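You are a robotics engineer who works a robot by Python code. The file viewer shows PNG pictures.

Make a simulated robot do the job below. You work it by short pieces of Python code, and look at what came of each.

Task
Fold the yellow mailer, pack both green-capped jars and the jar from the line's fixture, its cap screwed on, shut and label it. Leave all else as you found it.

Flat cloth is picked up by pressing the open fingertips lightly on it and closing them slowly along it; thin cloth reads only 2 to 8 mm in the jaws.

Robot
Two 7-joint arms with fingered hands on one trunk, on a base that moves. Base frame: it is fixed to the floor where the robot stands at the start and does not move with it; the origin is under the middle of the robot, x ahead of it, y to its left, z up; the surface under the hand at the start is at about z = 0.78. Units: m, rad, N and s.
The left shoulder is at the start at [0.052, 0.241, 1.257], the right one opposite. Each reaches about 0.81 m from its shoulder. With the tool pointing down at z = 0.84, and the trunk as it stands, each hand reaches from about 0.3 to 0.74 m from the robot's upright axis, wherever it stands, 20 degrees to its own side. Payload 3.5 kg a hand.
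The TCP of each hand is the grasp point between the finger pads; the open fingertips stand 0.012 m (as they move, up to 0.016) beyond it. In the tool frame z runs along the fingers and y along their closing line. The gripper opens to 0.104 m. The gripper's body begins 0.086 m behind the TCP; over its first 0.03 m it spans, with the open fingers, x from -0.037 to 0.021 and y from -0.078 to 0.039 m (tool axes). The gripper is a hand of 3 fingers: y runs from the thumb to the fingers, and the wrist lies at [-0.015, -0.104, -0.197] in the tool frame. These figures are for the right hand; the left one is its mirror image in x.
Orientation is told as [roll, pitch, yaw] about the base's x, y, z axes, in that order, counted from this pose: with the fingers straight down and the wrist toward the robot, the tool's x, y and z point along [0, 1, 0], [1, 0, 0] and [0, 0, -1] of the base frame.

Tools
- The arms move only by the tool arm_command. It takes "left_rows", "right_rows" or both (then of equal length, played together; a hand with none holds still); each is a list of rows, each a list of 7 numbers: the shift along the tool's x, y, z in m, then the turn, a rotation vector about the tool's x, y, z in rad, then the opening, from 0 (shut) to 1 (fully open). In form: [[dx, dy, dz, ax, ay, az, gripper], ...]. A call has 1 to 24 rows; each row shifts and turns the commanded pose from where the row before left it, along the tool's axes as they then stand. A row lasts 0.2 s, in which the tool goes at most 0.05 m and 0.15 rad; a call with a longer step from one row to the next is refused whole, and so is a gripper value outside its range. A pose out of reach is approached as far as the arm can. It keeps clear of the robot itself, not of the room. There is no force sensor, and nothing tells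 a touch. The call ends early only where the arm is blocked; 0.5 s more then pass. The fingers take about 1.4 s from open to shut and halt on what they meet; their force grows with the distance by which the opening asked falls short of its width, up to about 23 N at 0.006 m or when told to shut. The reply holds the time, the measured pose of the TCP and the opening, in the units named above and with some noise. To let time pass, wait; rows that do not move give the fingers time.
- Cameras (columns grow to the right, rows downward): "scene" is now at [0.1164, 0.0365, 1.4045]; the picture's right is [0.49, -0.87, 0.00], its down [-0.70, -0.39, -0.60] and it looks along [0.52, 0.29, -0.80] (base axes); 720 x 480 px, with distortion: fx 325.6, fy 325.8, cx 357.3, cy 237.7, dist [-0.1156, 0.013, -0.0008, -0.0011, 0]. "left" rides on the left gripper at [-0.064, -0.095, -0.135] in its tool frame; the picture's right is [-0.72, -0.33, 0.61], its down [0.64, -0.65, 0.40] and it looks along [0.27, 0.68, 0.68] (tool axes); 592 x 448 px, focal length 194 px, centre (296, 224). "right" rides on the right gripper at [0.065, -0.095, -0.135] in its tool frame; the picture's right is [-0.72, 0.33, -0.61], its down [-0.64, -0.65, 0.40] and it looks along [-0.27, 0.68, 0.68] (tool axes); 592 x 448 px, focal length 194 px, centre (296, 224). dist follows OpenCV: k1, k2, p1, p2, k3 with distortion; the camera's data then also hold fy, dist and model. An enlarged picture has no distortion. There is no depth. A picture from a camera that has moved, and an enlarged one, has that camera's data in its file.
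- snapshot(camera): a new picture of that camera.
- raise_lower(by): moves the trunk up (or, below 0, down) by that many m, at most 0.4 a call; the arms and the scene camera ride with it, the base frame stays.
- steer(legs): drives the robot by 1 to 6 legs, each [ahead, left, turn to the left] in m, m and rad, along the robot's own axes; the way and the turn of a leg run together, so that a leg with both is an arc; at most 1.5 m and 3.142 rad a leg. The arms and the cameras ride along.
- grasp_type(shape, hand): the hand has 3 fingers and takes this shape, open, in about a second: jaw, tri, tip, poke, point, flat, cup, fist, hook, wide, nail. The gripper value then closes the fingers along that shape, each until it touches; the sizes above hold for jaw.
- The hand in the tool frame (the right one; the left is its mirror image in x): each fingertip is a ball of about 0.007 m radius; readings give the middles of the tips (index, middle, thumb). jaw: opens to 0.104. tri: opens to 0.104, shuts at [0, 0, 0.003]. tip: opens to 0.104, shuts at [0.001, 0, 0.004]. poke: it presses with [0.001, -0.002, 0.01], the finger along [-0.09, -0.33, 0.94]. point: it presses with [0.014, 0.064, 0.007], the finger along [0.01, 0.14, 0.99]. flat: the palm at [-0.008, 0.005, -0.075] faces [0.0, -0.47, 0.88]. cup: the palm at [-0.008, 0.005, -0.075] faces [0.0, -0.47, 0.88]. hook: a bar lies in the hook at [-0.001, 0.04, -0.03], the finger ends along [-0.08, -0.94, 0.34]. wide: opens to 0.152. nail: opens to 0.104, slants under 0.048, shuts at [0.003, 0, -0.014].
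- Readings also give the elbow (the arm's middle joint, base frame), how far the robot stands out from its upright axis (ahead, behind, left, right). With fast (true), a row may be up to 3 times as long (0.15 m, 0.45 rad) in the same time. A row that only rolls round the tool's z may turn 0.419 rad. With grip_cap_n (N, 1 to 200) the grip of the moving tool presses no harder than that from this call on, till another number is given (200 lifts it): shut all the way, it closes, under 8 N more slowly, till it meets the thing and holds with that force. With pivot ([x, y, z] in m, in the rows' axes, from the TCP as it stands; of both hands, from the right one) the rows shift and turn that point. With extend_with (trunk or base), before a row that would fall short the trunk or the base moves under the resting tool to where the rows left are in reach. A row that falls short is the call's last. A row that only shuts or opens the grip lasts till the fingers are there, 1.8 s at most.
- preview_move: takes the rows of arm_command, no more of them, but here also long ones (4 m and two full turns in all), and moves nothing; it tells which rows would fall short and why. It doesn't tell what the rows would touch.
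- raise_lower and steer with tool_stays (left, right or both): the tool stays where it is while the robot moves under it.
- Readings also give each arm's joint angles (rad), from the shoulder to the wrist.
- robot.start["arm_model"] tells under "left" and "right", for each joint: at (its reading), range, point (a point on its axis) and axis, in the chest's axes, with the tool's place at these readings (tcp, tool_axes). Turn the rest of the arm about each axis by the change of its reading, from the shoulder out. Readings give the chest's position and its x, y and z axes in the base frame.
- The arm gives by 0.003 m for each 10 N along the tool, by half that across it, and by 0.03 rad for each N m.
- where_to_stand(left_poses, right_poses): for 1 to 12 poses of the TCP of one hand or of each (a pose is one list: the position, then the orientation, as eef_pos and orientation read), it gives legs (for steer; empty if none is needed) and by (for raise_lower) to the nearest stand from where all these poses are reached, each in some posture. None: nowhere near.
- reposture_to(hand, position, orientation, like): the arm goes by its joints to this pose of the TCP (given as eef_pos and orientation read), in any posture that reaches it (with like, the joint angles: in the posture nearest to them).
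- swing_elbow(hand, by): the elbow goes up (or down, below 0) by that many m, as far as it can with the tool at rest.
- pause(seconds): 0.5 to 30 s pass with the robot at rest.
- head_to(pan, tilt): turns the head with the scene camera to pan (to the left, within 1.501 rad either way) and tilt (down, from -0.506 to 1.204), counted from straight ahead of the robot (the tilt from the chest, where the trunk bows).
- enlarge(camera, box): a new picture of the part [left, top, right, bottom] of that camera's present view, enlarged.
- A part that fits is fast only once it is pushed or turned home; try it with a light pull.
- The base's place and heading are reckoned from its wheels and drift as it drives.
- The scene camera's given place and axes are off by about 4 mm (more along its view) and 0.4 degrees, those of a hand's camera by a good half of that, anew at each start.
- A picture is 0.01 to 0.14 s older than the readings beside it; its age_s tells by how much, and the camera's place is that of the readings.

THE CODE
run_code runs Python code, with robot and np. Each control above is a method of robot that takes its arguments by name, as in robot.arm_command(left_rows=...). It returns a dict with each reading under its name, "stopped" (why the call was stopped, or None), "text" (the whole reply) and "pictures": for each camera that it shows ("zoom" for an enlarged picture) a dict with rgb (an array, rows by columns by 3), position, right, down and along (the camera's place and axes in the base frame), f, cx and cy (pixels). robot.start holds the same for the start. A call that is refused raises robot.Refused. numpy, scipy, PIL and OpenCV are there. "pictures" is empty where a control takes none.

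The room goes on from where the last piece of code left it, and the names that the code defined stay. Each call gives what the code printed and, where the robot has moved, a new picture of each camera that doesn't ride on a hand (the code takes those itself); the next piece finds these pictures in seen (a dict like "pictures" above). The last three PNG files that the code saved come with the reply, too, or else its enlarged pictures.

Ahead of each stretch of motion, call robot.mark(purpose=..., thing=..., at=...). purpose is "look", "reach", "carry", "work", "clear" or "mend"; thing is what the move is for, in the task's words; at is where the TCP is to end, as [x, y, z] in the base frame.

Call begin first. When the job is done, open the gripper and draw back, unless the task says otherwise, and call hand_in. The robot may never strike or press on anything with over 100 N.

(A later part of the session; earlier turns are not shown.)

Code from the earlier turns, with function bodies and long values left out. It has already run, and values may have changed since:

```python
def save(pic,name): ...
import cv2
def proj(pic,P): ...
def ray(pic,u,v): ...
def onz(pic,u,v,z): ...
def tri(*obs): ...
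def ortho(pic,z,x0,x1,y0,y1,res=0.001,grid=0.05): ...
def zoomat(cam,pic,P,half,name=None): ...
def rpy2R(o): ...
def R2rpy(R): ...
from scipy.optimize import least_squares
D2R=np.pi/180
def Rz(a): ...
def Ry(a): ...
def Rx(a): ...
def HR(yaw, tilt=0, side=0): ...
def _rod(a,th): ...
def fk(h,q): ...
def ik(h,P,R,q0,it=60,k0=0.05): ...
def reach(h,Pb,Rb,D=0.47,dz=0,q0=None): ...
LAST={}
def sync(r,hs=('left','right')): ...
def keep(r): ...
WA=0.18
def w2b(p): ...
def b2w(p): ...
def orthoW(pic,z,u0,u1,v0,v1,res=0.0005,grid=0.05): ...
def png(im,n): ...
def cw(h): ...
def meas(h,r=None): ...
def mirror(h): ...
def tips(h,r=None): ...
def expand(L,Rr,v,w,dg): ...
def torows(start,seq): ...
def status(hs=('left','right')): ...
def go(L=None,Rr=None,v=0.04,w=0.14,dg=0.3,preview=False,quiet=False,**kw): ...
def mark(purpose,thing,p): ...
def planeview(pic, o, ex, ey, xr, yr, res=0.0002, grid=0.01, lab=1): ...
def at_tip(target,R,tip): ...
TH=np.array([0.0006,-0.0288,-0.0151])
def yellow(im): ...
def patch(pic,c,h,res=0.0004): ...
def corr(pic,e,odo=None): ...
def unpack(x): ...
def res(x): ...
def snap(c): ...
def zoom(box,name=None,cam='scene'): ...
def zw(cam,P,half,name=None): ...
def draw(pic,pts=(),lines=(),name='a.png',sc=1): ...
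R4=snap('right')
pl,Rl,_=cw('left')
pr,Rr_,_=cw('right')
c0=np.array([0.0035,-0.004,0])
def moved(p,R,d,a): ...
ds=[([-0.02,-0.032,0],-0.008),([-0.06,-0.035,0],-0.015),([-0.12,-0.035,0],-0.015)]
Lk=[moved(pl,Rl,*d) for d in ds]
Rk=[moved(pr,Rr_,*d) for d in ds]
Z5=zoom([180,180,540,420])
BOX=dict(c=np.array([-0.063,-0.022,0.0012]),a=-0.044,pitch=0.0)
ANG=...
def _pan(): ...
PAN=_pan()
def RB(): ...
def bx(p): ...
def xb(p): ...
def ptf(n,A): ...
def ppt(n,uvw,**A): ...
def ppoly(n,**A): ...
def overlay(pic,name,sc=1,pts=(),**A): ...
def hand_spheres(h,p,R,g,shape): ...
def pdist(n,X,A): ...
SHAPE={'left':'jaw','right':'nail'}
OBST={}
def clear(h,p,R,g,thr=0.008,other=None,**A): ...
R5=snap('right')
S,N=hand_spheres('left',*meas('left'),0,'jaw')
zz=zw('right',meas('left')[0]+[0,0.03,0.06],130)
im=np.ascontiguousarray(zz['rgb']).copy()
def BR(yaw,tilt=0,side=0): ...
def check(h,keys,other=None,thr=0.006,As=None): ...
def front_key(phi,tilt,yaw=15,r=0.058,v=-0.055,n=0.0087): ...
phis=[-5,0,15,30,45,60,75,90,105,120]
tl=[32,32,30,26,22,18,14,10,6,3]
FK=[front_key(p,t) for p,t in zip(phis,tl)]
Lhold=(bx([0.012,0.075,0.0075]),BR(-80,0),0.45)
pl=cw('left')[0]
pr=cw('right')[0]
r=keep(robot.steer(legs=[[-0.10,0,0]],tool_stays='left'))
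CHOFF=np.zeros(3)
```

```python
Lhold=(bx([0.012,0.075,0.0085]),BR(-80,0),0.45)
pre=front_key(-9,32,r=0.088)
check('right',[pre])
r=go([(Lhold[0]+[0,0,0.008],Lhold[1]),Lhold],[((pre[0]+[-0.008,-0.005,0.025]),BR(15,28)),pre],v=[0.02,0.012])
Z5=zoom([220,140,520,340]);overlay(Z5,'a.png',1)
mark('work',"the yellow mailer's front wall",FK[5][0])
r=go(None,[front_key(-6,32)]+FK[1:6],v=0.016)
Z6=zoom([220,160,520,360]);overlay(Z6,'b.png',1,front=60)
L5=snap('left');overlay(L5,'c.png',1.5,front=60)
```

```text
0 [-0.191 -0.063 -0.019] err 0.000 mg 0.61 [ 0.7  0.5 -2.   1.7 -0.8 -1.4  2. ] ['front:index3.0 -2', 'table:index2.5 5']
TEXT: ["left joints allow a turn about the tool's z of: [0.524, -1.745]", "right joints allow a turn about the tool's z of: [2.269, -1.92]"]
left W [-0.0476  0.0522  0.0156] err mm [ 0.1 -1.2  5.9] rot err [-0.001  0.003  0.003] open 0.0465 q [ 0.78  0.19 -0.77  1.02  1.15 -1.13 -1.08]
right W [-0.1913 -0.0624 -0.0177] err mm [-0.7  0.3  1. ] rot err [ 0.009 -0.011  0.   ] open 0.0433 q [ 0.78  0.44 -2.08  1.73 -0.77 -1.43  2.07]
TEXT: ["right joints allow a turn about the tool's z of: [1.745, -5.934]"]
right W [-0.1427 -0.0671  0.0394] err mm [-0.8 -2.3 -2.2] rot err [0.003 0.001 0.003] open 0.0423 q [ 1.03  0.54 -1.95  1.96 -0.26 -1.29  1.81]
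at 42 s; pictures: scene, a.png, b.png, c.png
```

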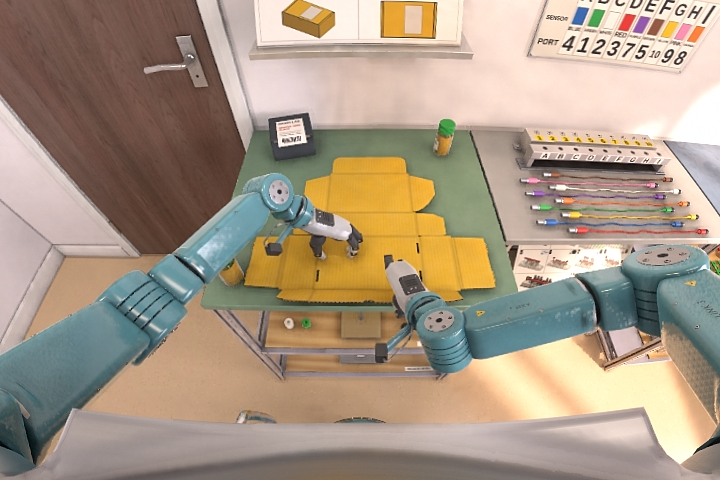

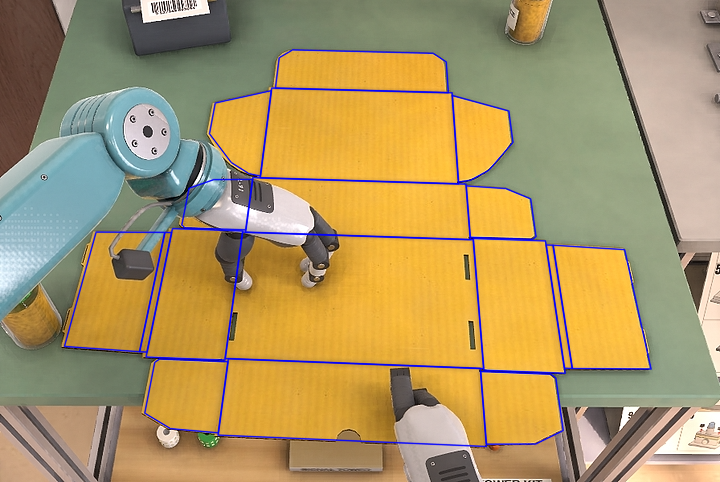

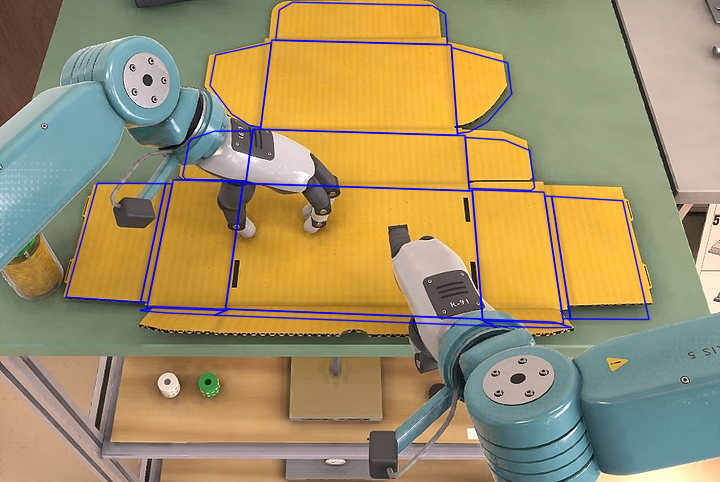

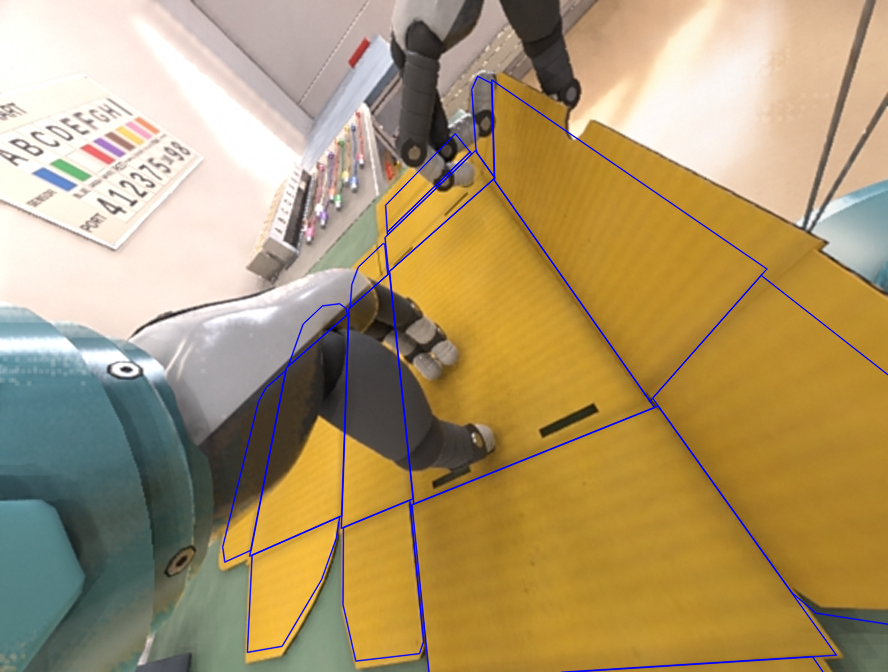

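```python
status();print(tips('left'),tips('right'),LAST['left_fingertips'],LAST['right_fingertips'])
R6=snap('right');overlay(R6,'a.png',1.5,front=45)
zw('scene',bx([0,-0.17,0]),75,'b.png');
```

```text
left W [-0.0446  0.0512  0.0181] err mm [ 3.2 -2.2  8.4] rot err [-0.011 -0.003  0.006] open 0.0465 q [ 0.78  0.19 -0.76  1.03  1.15 -1.13 -1.08]
right W [-0.1427 -0.0671  0.0394] err mm [-0.8 -2.3 -2.2] rot err [0.003 0.001 0.003] open 0.0423 q [ 1.03  0.54 -1.95  1.96 -0.26 -1.29  1.81]
[[-0.0449  0.0196  0.0145]
 [-0.0287  0.0224  0.0137]
 [-0.0499  0.0813  0.0142]] [[-0.1214 -0.0614  0.0609]
 [-0.159  -0.0799  0.0829]
 [-0.1742 -0.0722  0.0453]] [[-0.0047, 0.0312, 0.0039], [0.0118, 0.0306, 0.0048], [-0.0012, -0.0306, 0.0036]] [[0.001, 0.0276, -0.0136], [-0.0088, -0.0043, -0.0472], [0.002, -0.0285, -0.0154]]
at 42 s; pictures: a.png, b.png
```

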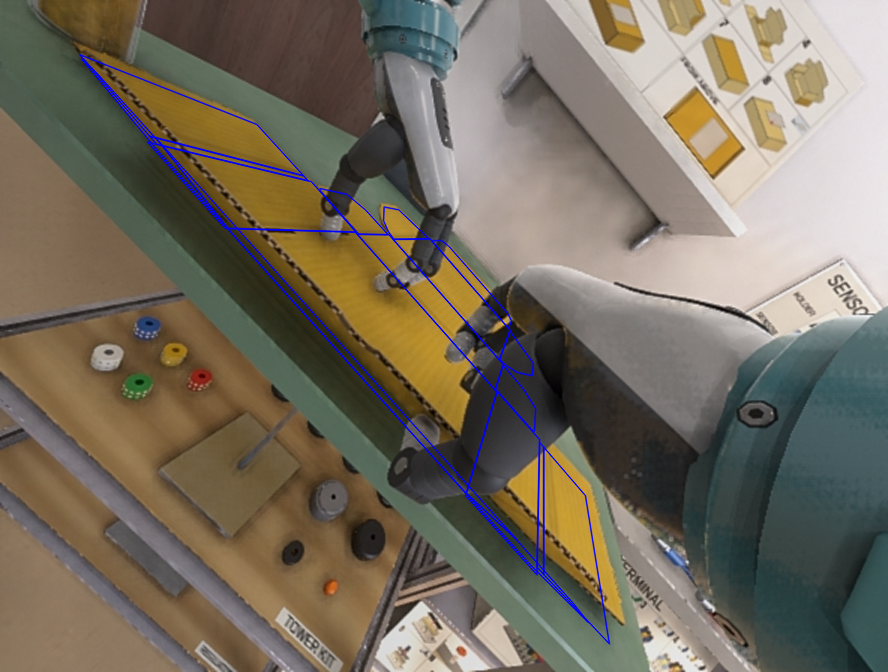

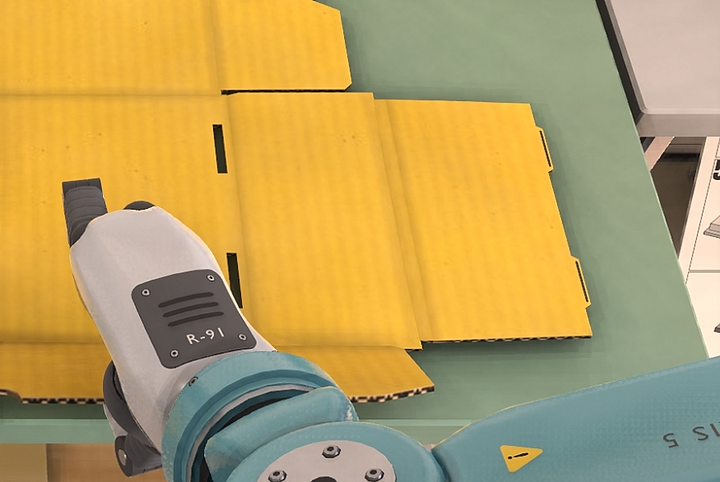

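```python
mark('work',"the yellow mailer's front wall",FK[9][0])
r=go(None,FK[6:10],v=0.016)
status(['left']);print(tips('right'))
Z6=zoom([220,160,520,360]);overlay(Z6,'b.png',1,front=120)
L5=snap('left');overlay(L5,'c.png',1.5,front=120)
```

```text
TEXT: ["right joints allow a turn about the tool's z of: [2.618, -1.047]"]
right W [-0.0894 -0.0677  0.0423] err mm [-2.9  0.3  0.1] rot err [ 0.001 -0.     0.008] open 0.0422 q [ 1.22  0.48 -1.87  1.77  0.29 -1.06  1.57]
left W [-0.0449  0.0528  0.014 ] err mm [ 2.8 -0.6  4.3] rot err [-0.006 -0.01   0.001] open 0.0469 q [ 0.78  0.19 -0.76  1.02  1.15 -1.12 -1.1 ]
[[-0.0634 -0.0607  0.0573]
 [-0.094  -0.0778  0.0892]
 [-0.1183 -0.0719  0.0564]]
at 43 s; pictures: scene, b.png, c.png
```

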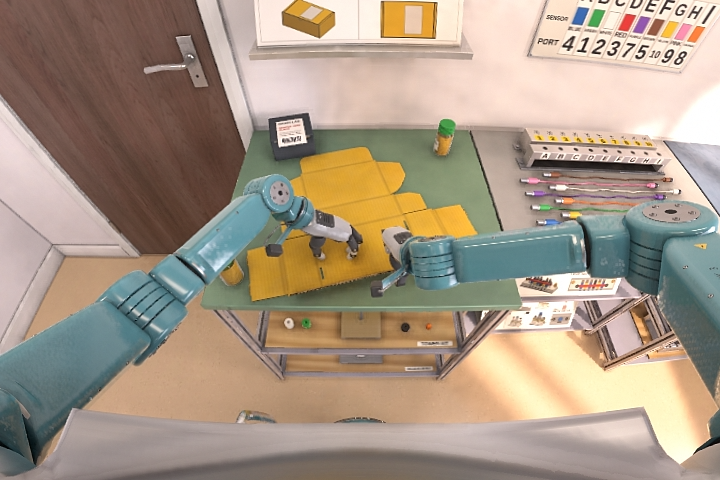

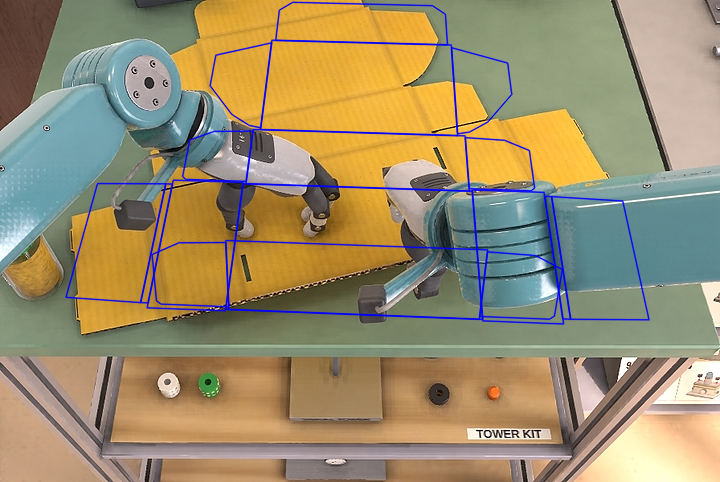

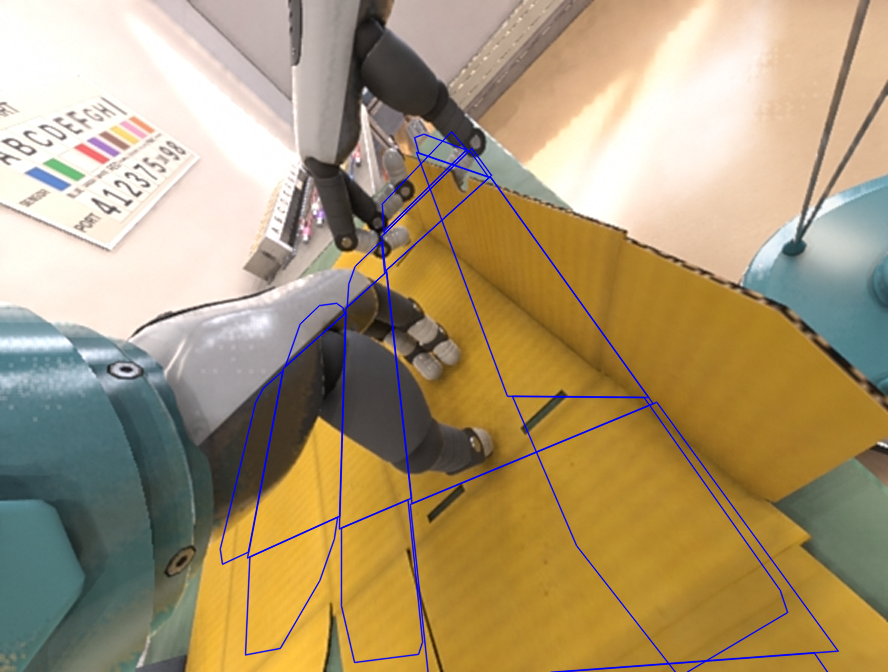

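```python
def fitbox(obs,free,pose=True,verbose=True):
    # obs: (pic,u,v,panel,(fu,fv[,w]))
    def setx(x):
        k=0
        if pose: BOX['c'][:2]=x[:2];BOX['a']=x[2];k=3
        for i,n in enumerate(free): ANG[n]=x[k+i]/D2R
    def f(x):
        setx(x);o=[]
        for pic,u,v,n,q in obs:
            P=ppt(n,[q[0],q[1],q[2] if len(q)>2 else 0.0]);oo,d=ray(pic,u,v);e=w2b(P)-oo;o+=list((e-d*(e@d))*1000)
        return np.array(o)
    x0=np.r_[[*BOX['c'][:2],BOX['a']] if pose else [],[ANG[n]*D2R for n in free]]
    s=least_squares(f,x0,x_scale=0.01,loss='soft_l1');setx(s.x)
    if verbose: print('c',BOX['c'],'a %.1f deg'%(BOX['a']/D2R),{n:round(ANG[n],1) for n in free},'res mm',np.round(np.linalg.norm(s.fun.reshape(-1,3),axis=1),1))
ANG['front']=70;BOX['a']=0.25
fitbox([(Z6,245,268,'base',(-.0375,.1118)),(Z6,81,334,'innerL',(-.0655,.269)),(Z6,569,110,'innerR',(.0655,-.269)),(Z6,439,156,'base',(.0375,-.1118)),(L5,543/1.5,411/1.5,'base',(-.0375,.1118)),(L5,447/1.5,503/1.5,'base',(.0375,.1118)),(L5,627/1.5,234/1.5,'front',(-.144,.115))],['front'])
Z7=zoom([200,120,520,333]);overlay(Z7,'a.png',1.3);print(xb(tips('right')),xb(tips('left')))
```

```text
c [-0.0201 -0.0151  0.0012] a 15.0 deg {'front': np.float64(62.2)} res mm [1.9 1.6 2.9 3.5 2.1 1.  0. ]
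[[-0.0537 -0.0328  0.0561]
 [-0.0877 -0.0414  0.088 ]
 [-0.1096 -0.0294  0.0552]] [[-0.017   0.0437  0.0089]
 [ 0.0014  0.0401  0.0083]
 [-0.0011  0.1037  0.0097]]
at 43 s; pictures: a.png
```

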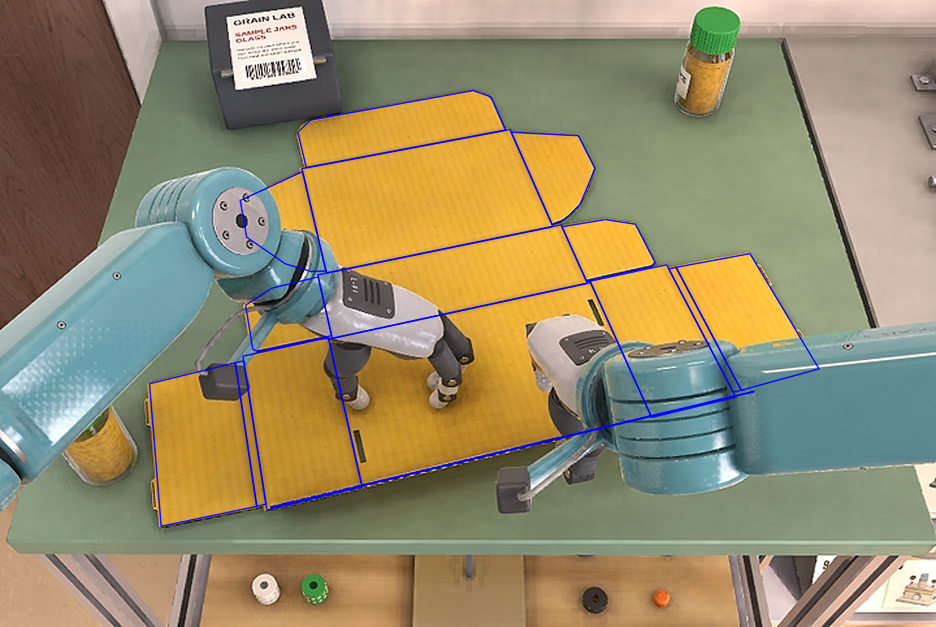

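```python
k1=front_key(48,10,yaw=3,r=0.061,v=-0.04);k2=front_key(27,14,yaw=3,r=0.058,v=-0.06)
check('right',[k1,k2],As=[dict(front=48),dict(front=27)])
mark('mend',"the yellow mailer's front wall",k2[0])
r=go(None,[k1,k2],v=0.016);status(['left'])
L6=snap('left');Z7=zoom([200,120,520,333]);overlay(Z7,'a.png',1.3,front=27);overlay(L6,'b.png',1.5,front=27)
```

```text
0 [-0.095 -0.075  0.031] err 0.000 mg 0.71 [ 1.1  0.6 -1.8  1.8  0.  -1.   1.6] ['front:thumb3.0 -1']
1 [-0.097 -0.097  0.012] err 0.000 mg 0.73 [ 1.   0.6 -1.8  1.8 -0.2 -0.9  1.6] ['front:thumb3.0 -1']
TEXT: ["right joints allow a turn about the tool's z of: [2.967, -5.76]"]
right W [-0.0968 -0.0973  0.0122] err mm [ 0.3 -0.6  0.1] rot err [0.005 0.002 0.006] open 0.0414 q [ 1.08  0.62 -1.91  1.79 -0.17 -0.93  1.72]
left W [-0.0452  0.0527  0.0141] err mm [ 2.5 -0.7  4.4] rot err [-0.001 -0.007 -0.003] open 0.0469 q [ 0.78  0.19 -0.77  1.02  1.15 -1.13 -1.09]
at 45 s; pictures: scene, a.png, b.png
```

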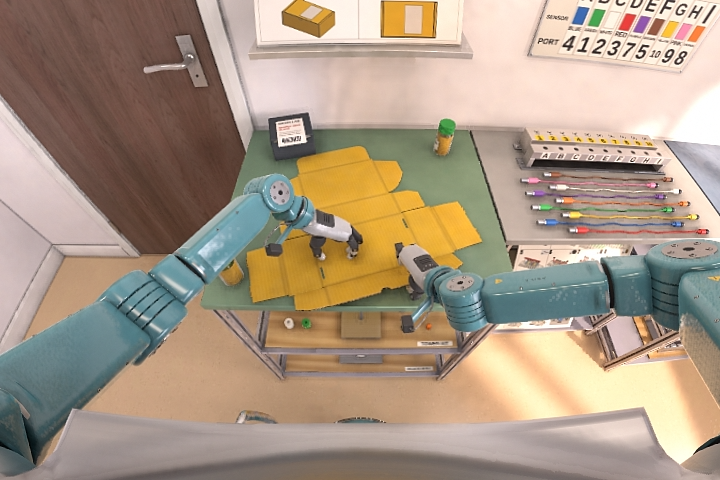

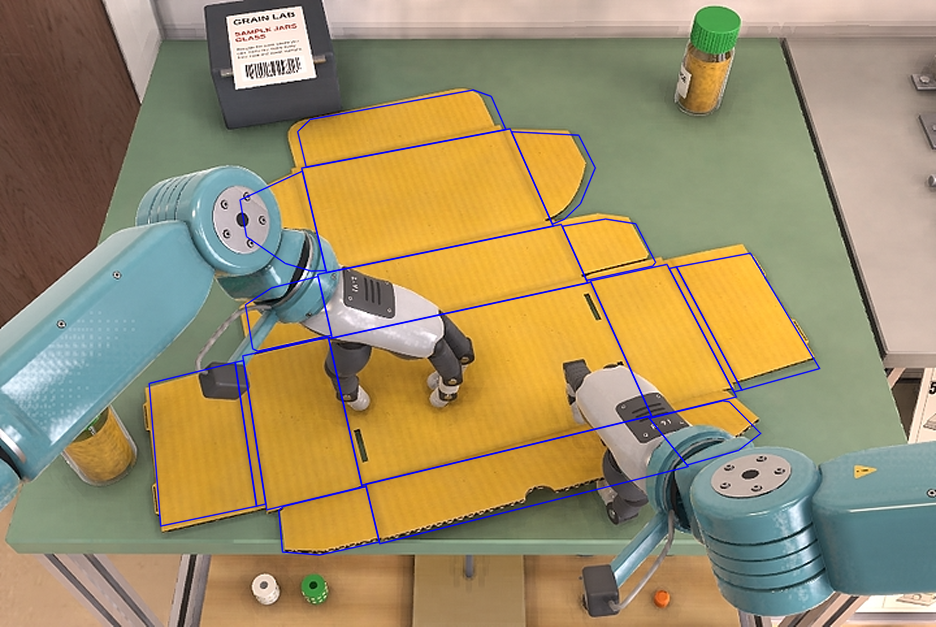

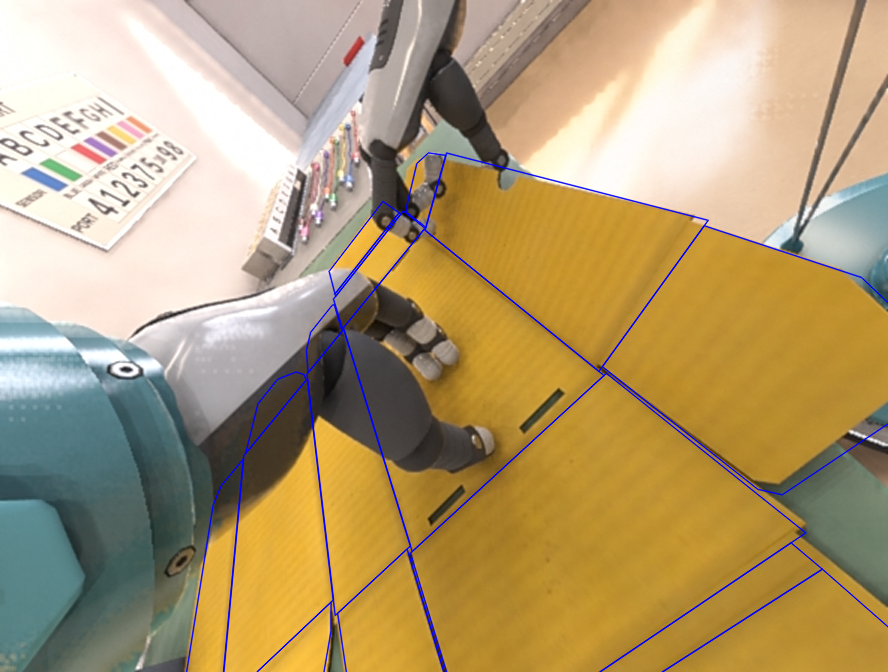

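```python
zw('right',tips('right')[2],70,'a.png')
BOX['a']=16.3*D2R;BOX['c'][:2]=[-0.0175,-0.015]
pl=cw('left')[0]
Lh=(bx([0.012,0.035,0.03]),BR(-82,0),1.0)
check('left',[Lh,(bx([0.012,0.035,0.006]),BR(-82,0),1.0)],other=cw('right'))
mark('mend',"the yellow mailer's base",Lh[0])
r=go([(pl+[0,0,0.016],),Lh],None,v=[0.01,0.02],dg=0.25)
Z7=zoom([200,120,520,333]);overlay(Z7,'b.png',1.3,front=27);L6=snap('left');overlay(L6,'c.png',1.5,front=27)
```

```text
0 [-0.016  0.022  0.031] err 0.000 mg 0.53 [ 0.8  0.1 -0.8  1.   1.  -1.  -0.7] []
1 [-0.016  0.022  0.007] err 0.000 mg 0.51 [ 0.8  0.1 -0.8  0.9  1.  -0.9 -0.8] ['base:index3.0 -6', 'table:index3.0 -3']
TEXT: ["left joints allow a turn about the tool's z of: [0.524, -1.571]"]
left W [-0.0157  0.0235  0.0342] err mm [0.1 1.5 3. ] rot err [0.001 0.002 0.002] open 0.097 q [ 0.81  0.12 -0.76  1.03  0.95 -1.03 -0.71]
at 48 s; pictures: scene, a.png, b.png, c.png
```

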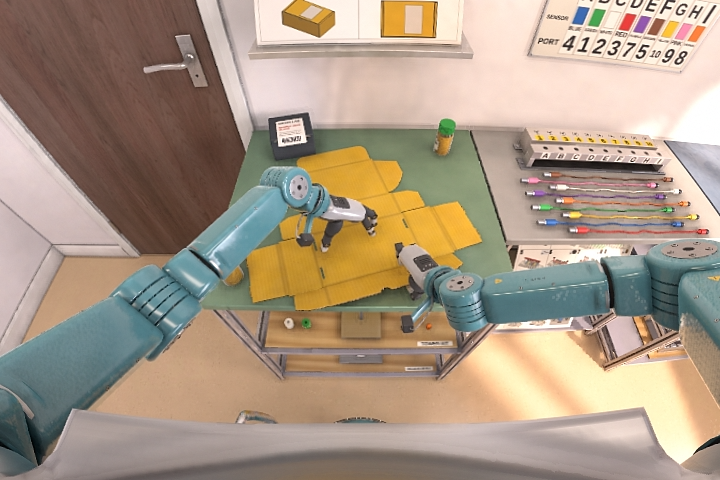

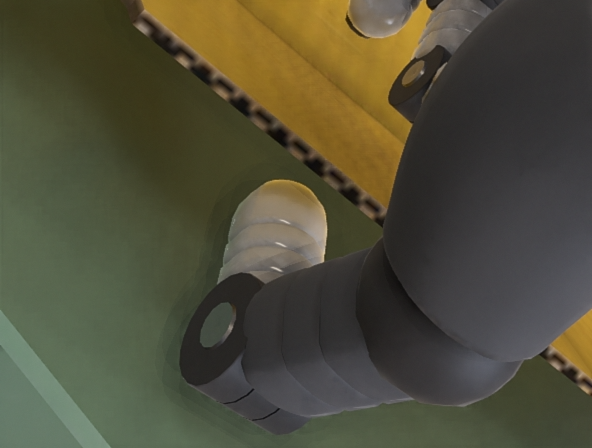

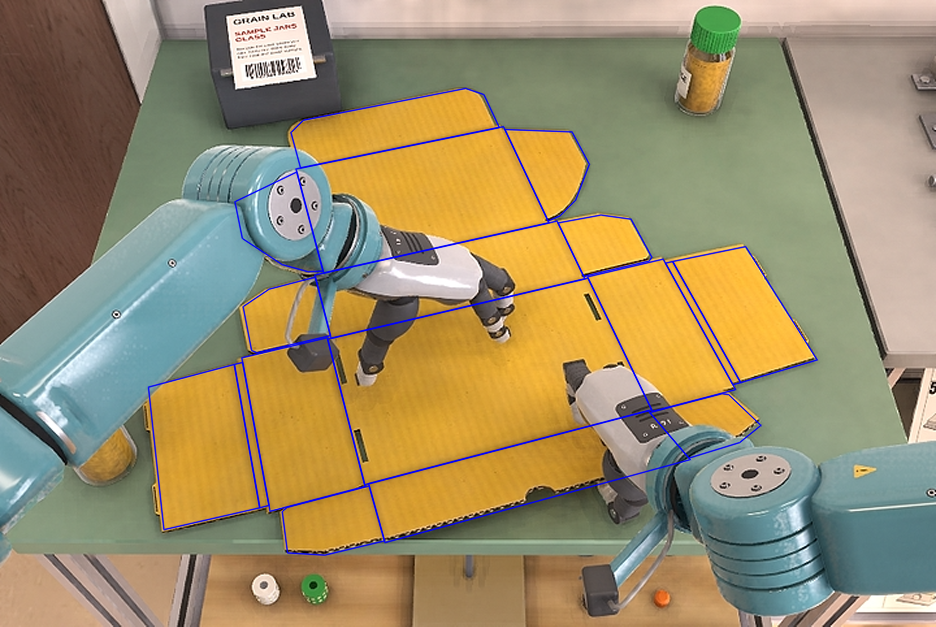

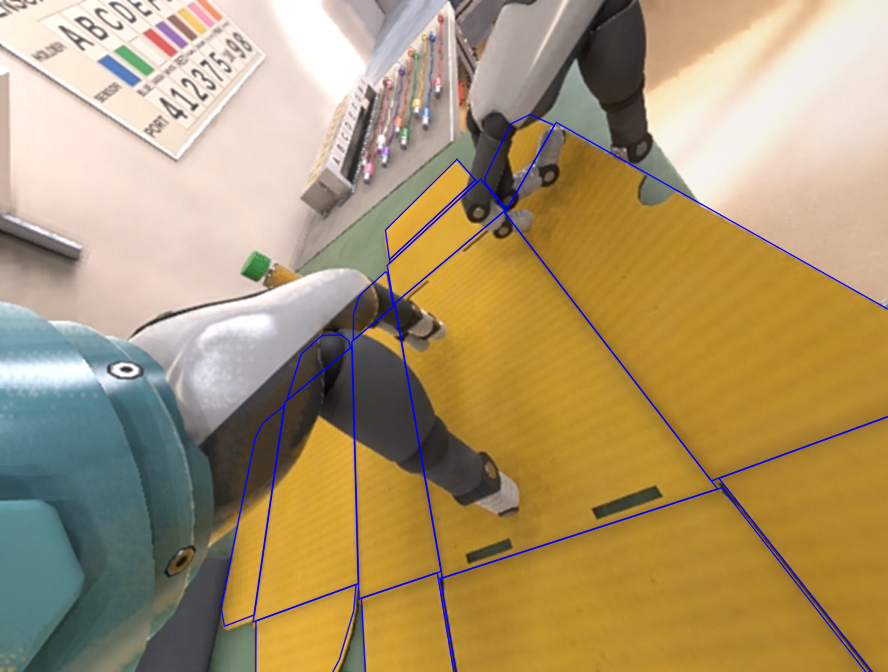

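```python
sync(LAST)
Lhold=(bx([0.022,0.04,0.0058]),BR(-82,0),1.0)
phis=[30,45,60,75,90,105,118,128];tl=[14,14,13,11,8,5,2,0]
FK=[front_key(p,t,yaw=0,r=0.06,v=-0.06-0.015*min(1,i/2)) for i,(p,t) in enumerate(zip(phis,tl))]
check('right',FK,Lhold,As=[dict(front=p) for p in phis]);check('left',[Lhold],As=[dict(front=128)])
mark('work',"the yellow mailer's base",Lhold[0])
r=go([(Lhold[0]+[0,0,0.010],),Lhold],None,v=[0.015,0.005]);print(tips('left'))
```

```text
0 [-0.093 -0.1    0.016] err 0.000 mg 0.72 [ 1.   0.6 -1.8  1.8 -0.2 -1.   1.7] ['front:thumb3.0 -1']
1 [-0.083 -0.105  0.03 ] err 0.000 mg 0.70 [ 1.   0.7 -1.8  1.8 -0.1 -0.9  1.6] ['front:thumb3.0 -1']
2 [-0.071 -0.109  0.041] err 0.000 mg 0.70 [ 1.   0.7 -1.7  1.8 -0.  -0.9  1.5] ['front:thumb3.0 -1']
3 [-0.058 -0.106  0.048] err 0.000 mg 0.74 [ 1.   0.6 -1.7  1.8  0.1 -0.9  1.4] ['front:thumb3.0 -1']
4 [-0.044 -0.101  0.05 ] err 0.000 mg 0.80 [ 1.1  0.6 -1.6  1.7  0.2 -0.9  1.3] ['front:thumb3.0 -2']
5 [-0.029 -0.097  0.049] err 0.000 mg 0.89 [ 1.1  0.6 -1.6  1.6  0.3 -0.9  1.2] ['front:thumb3.0 -1']
6 [-0.017 -0.094  0.044] err 0.000 mg 0.91 [ 1.1  0.5 -1.6  1.5  0.5 -0.9  1.1] ['front:thumb3.0 -1']
7 [-0.008 -0.091  0.039] err 0.000 mg 0.87 [ 1.1  0.5 -1.6  1.4  0.5 -0.9  1.1] ['front:thumb3.0 -1']
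0 [-0.008  0.03   0.007] err 0.000 mg 0.49 [ 0.8  0.1 -0.8  0.9  1.  -0.9 -0.8] ['base:index3.0 -6', 'table:index3.0 -4']
TEXT: ["left joints allow a turn about the tool's z of: [0.349, -1.571]"]
left W [-0.005   0.027   0.0123] err mm [ 2.6 -2.5  5.3] rot err [-0.021 -0.021 -0.003] open 0.0962 q [ 0.81  0.09 -0.74  0.9   1.   -0.94 -0.85]
[[ 0.0129 -0.0264  0.01  ]
 [ 0.0265 -0.0203  0.0116]
 [-0.0298  0.0814  0.0085]]
at 51 s; pictures: scene
```

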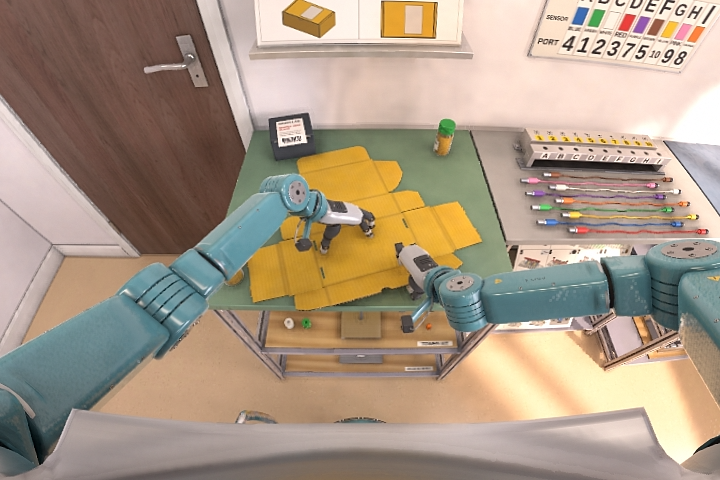

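```python
mark('work',"the yellow mailer's front wall",FK[4][0])
r=go(None,FK[:5],v=0.016);status(['left'])
Z7=zoom([200,120,520,333]);overlay(Z7,'b.png',1.3,front=90);L6=snap('left');overlay(L6,'c.png',1.5,front=90)
```

```text
TEXT: ["right joints allow a turn about the tool's z of: [2.618, -2.443]"]
right W [-0.0459 -0.0997  0.0494] err mm [-2.   1.8 -0.9] rot err [ 0.002 -0.008 -0.003] open 0.0422 q [ 1.26  0.57 -1.89  1.71  0.2  -0.87  1.55]
left W [-0.0037  0.0265  0.0118] err mm [ 3.9 -3.1  4.8] rot err [-0.014 -0.018  0.001] open 0.0915 q [ 0.82  0.08 -0.74  0.88  1.   -0.94 -0.84]
at 55 s; pictures: scene, b.png, c.png
```

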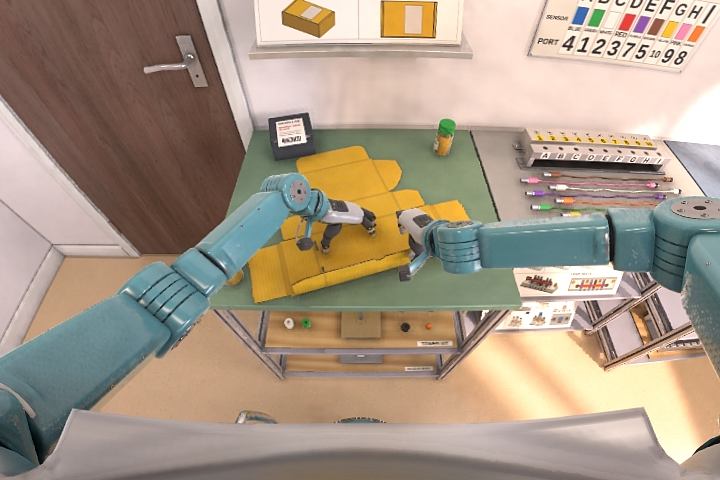

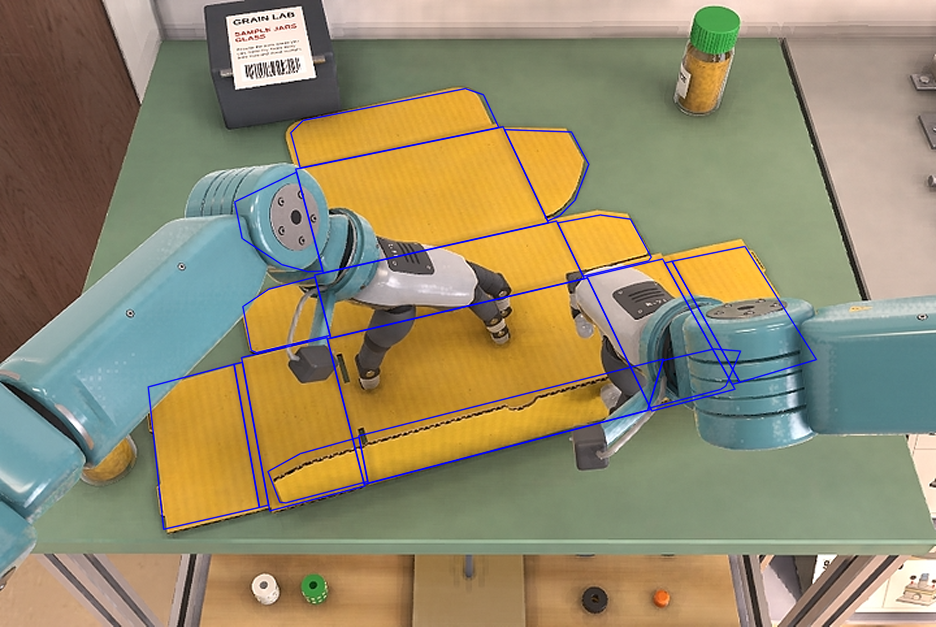

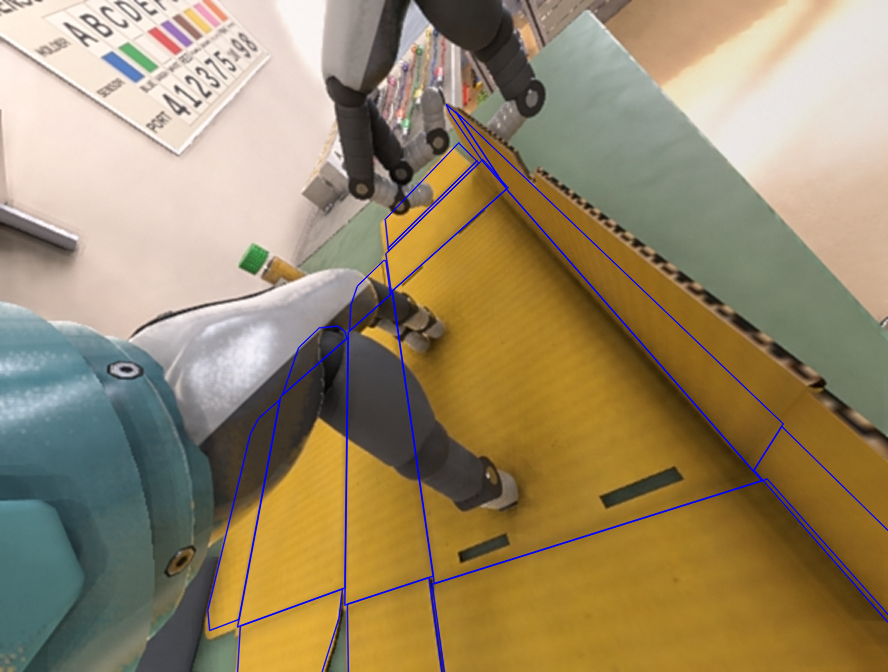

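```python
BOX['a']=17*D2R;BOX['c'][:2]=[-0.016,-0.015]
FK2=[front_key(p,t,yaw=0,r=0.06,v=-0.075) for p,t in((105,5),(120,2),(134,0))]
mark('work',"the yellow mailer's front wall",FK2[-1][0])
r=go(None,FK2,v=0.016)
L6=snap('left');overlay(L6,'a.png',1.2,front=128)
k=front_key(105,3,yaw=0,r=0.064,v=-0.075,n=0.012);k2=front_key(85,5,yaw=0,r=0.062,v=-0.075,n=0.016)
mark('clear',"the yellow mailer's front wall",k2[0])
r=go(None,[k,k2],v=0.02)
Z7=zoom([200,120,520,333]);overlay(Z7,'b.png',1.3,front=90);L7=snap('left');overlay(L7,'c.png',1.2,front=90)
```

```text
TEXT: ["right joints allow a turn about the tool's z of: [1.571, -0.349]"]
right W [-0.0037 -0.0893  0.0365] err mm [-2.9  0.2  1.2] rot err [-0.004 -0.007  0.   ] open 0.042 q [ 1.36  0.4  -1.96  1.39  0.6  -0.7   1.32]
TEXT: ["right joints allow a turn about the tool's z of: [2.618, -2.269]"]
right W [-0.055  -0.1064  0.048 ] err mm [-1.  -0.7 -1. ] rot err [ 0.    -0.004 -0.003] open 0.0413 q [ 1.3   0.58 -1.93  1.72  0.29 -0.85  1.52]
at 63 s; pictures: scene, a.png, b.png, c.png
```

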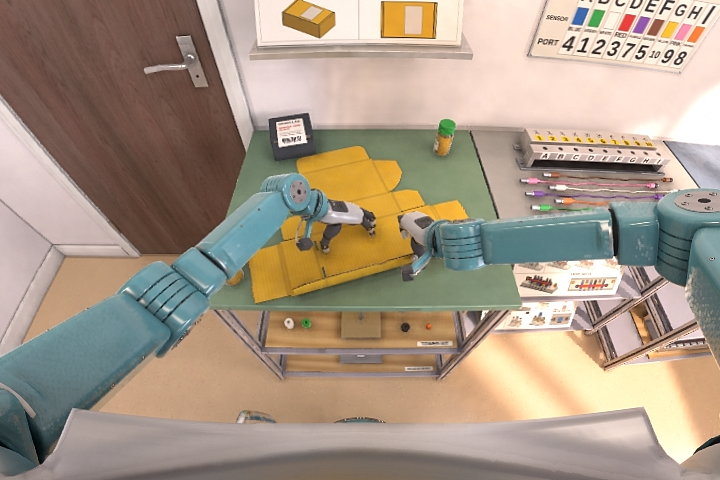

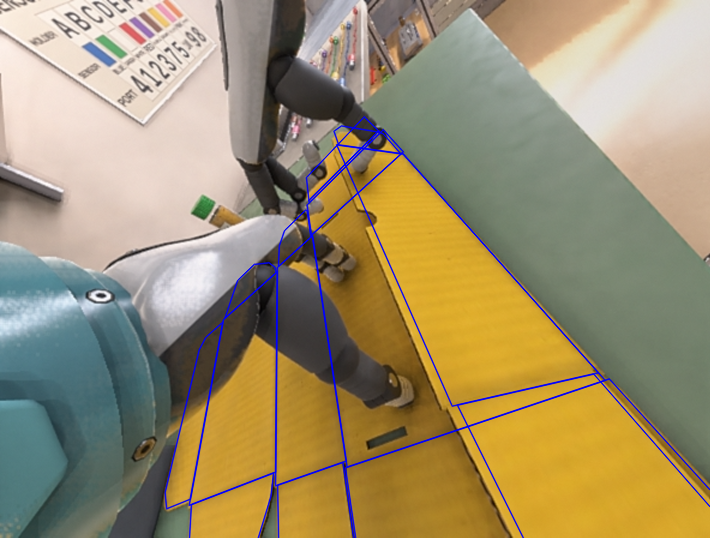

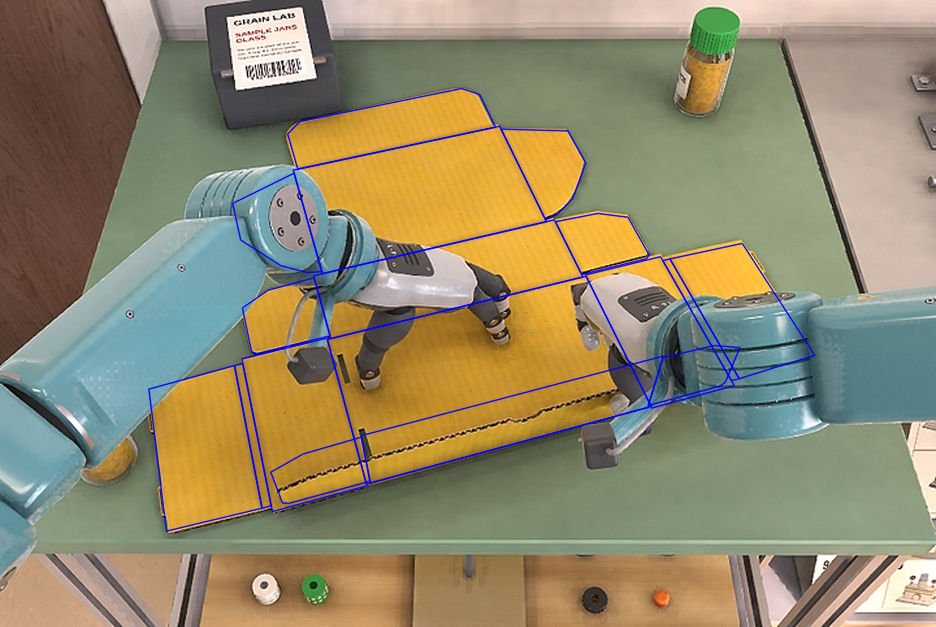

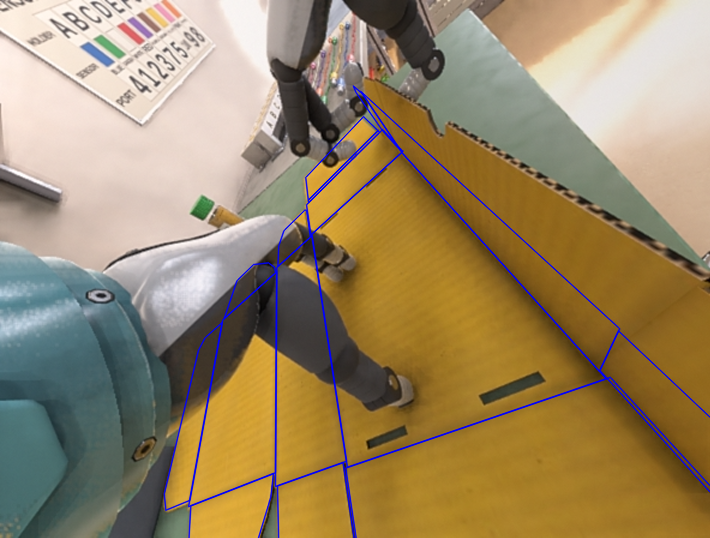

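```python
t=tips('right')[2]
z1=zw('left',t,40,'a.png');z2=zw('right',t,70,'b.png');z3=zw('scene',bx([-0.08,0.05,0.04]),70,'c.png')
print(xb(t))
```

```text
[-0.0944 -0.0744  0.0592]
at 68 s; pictures: a.png, b.png, c.png
```

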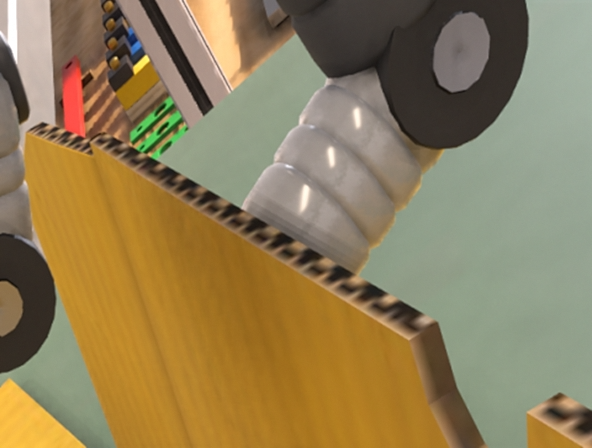

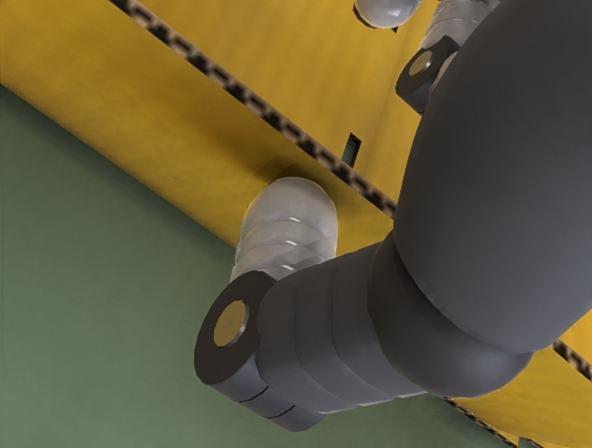

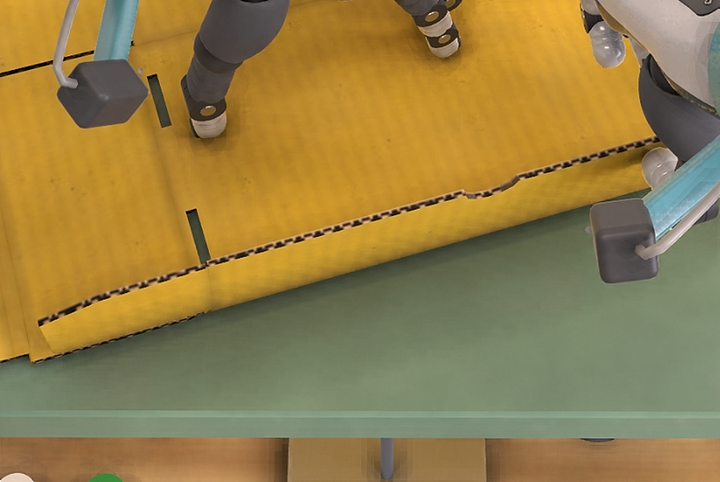

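```python
k2=front_key(55,10,yaw=0,r=0.062,v=-0.075,n=0.012)
mark('clear',"the yellow mailer's front wall",k2[0])
r=go(None,[k2],v=0.015)
t=tips('right')[2];print(xb(t))
z2=zw('right',t,70,'b.png');L7=snap('left');overlay(L7,'c.png',1.2,front=60);z3=zw('scene',bx([-0.08,0.05,0.04]),70,'a.png')
```

```text
TEXT: ["right joints allow a turn about the tool's z of: [2.618, -5.76]"]
right W [-0.0769 -0.1134  0.0358] err mm [-0.9 -0.9  0.6] rot err [-0.003 -0.003 -0.001] open 0.0413 q [ 1.19  0.64 -1.91  1.8   0.04 -0.9   1.62]
[-0.1185 -0.0754  0.0432]
at 74 s; pictures: scene, b.png, c.png, a.png
```

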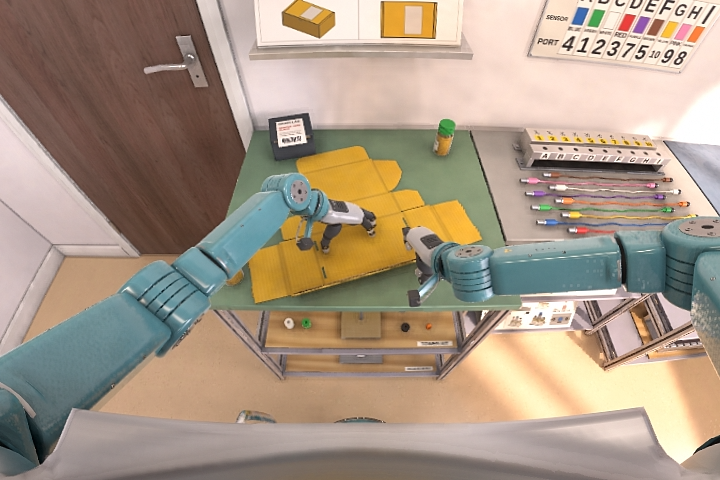

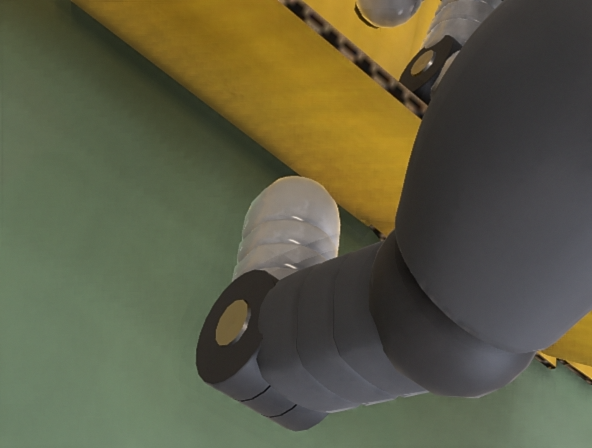

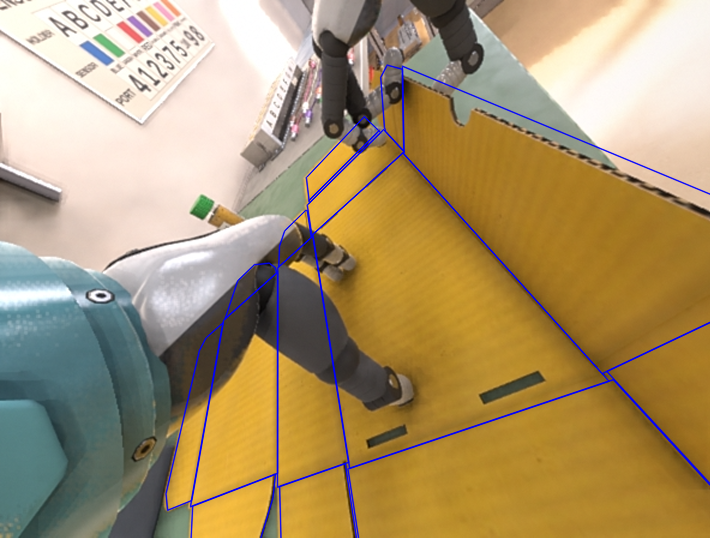

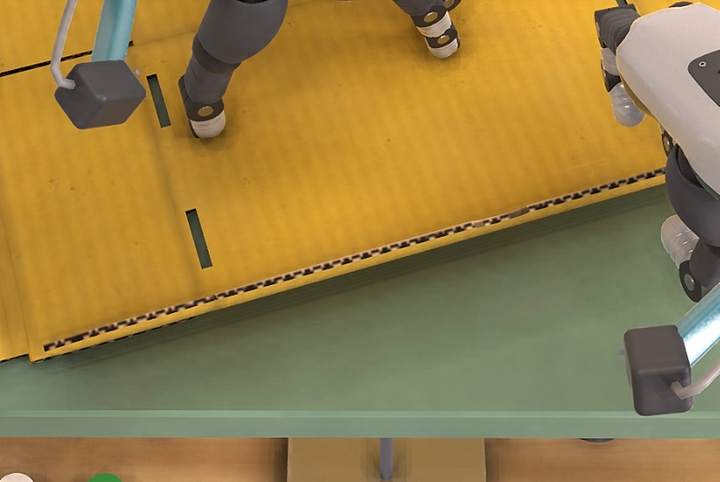

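```python
print(xb(tips('left')))
phis=[75,95,115,135,150,163]
FK3=[front_key(p,t,yaw=0,r=0.058,v=-0.075,n=n) for p,t,n in zip(phis,(8,5,3,0,0,0),(.0087,.0087,.0087,.0087,.009,.0095))]
check('right',FK3[-2:],cw('left'),As=[dict(front=p) for p in phis[-2:]]);print(clear('left',*meas('left'),0.93,front=163))
mark('work',"the yellow mailer's front wall",FK3[-1][0])
r=go(None,FK3,v=0.022)
L6=snap('left');overlay(L6,'a.png',1.2,front=160)
ks=[front_key(p,t,yaw=0,r=0.062,v=-0.075,n=0.012) for p,t in((140,0),(115,3),(90,6),(68,8))]
mark('clear',"the yellow mailer's front wall",ks[-1][0])
r=go(None,ks,v=0.03)
Z7=zoom([200,120,520,333]);overlay(Z7,'b.png',1.3,front=85);L7=snap('left');overlay(L7,'c.png',1.2,front=85)
```

```text
[[ 0.024  -0.0244  0.0097]
 [ 0.0411 -0.0239  0.0089]
 [ 0.0168  0.0891  0.0097]]
0 [ 0.009 -0.086  0.023] err 0.000 mg 0.65 [ 1.3  0.4 -1.9  1.3  0.6 -0.7  1.2] ['front:thumb3.0 -1']
1 [ 0.016 -0.084  0.012] err 0.000 mg 0.72 [ 1.2  0.3 -1.8  1.2  0.6 -0.6  1.2] ['front:thumb3.0 -0']
['base:thumb3.0 -1', 'table:thumb3.0 2']
TEXT: ["right joints allow a turn about the tool's z of: [1.396, -0.349]"]
right W [ 0.0092 -0.0858  0.0287] err mm [-6.5 -1.5 16.6] rot err [-0.008  0.009  0.001] open 0.0448 q [ 1.36  0.33 -2.    1.25  0.7  -0.63  1.25]
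TEXT: ["right joints allow a turn about the tool's z of: [2.793, -5.934]"]
right W [-0.0669 -0.1077  0.042 ] err mm [-1.   1.6 -1.2] rot err [-0.006 -0.007 -0.001] open 0.0418 q [ 1.26  0.61 -1.94  1.77  0.14 -0.89  1.6 ]
at 79 s; pictures: scene, a.png, b.png, c.png
```

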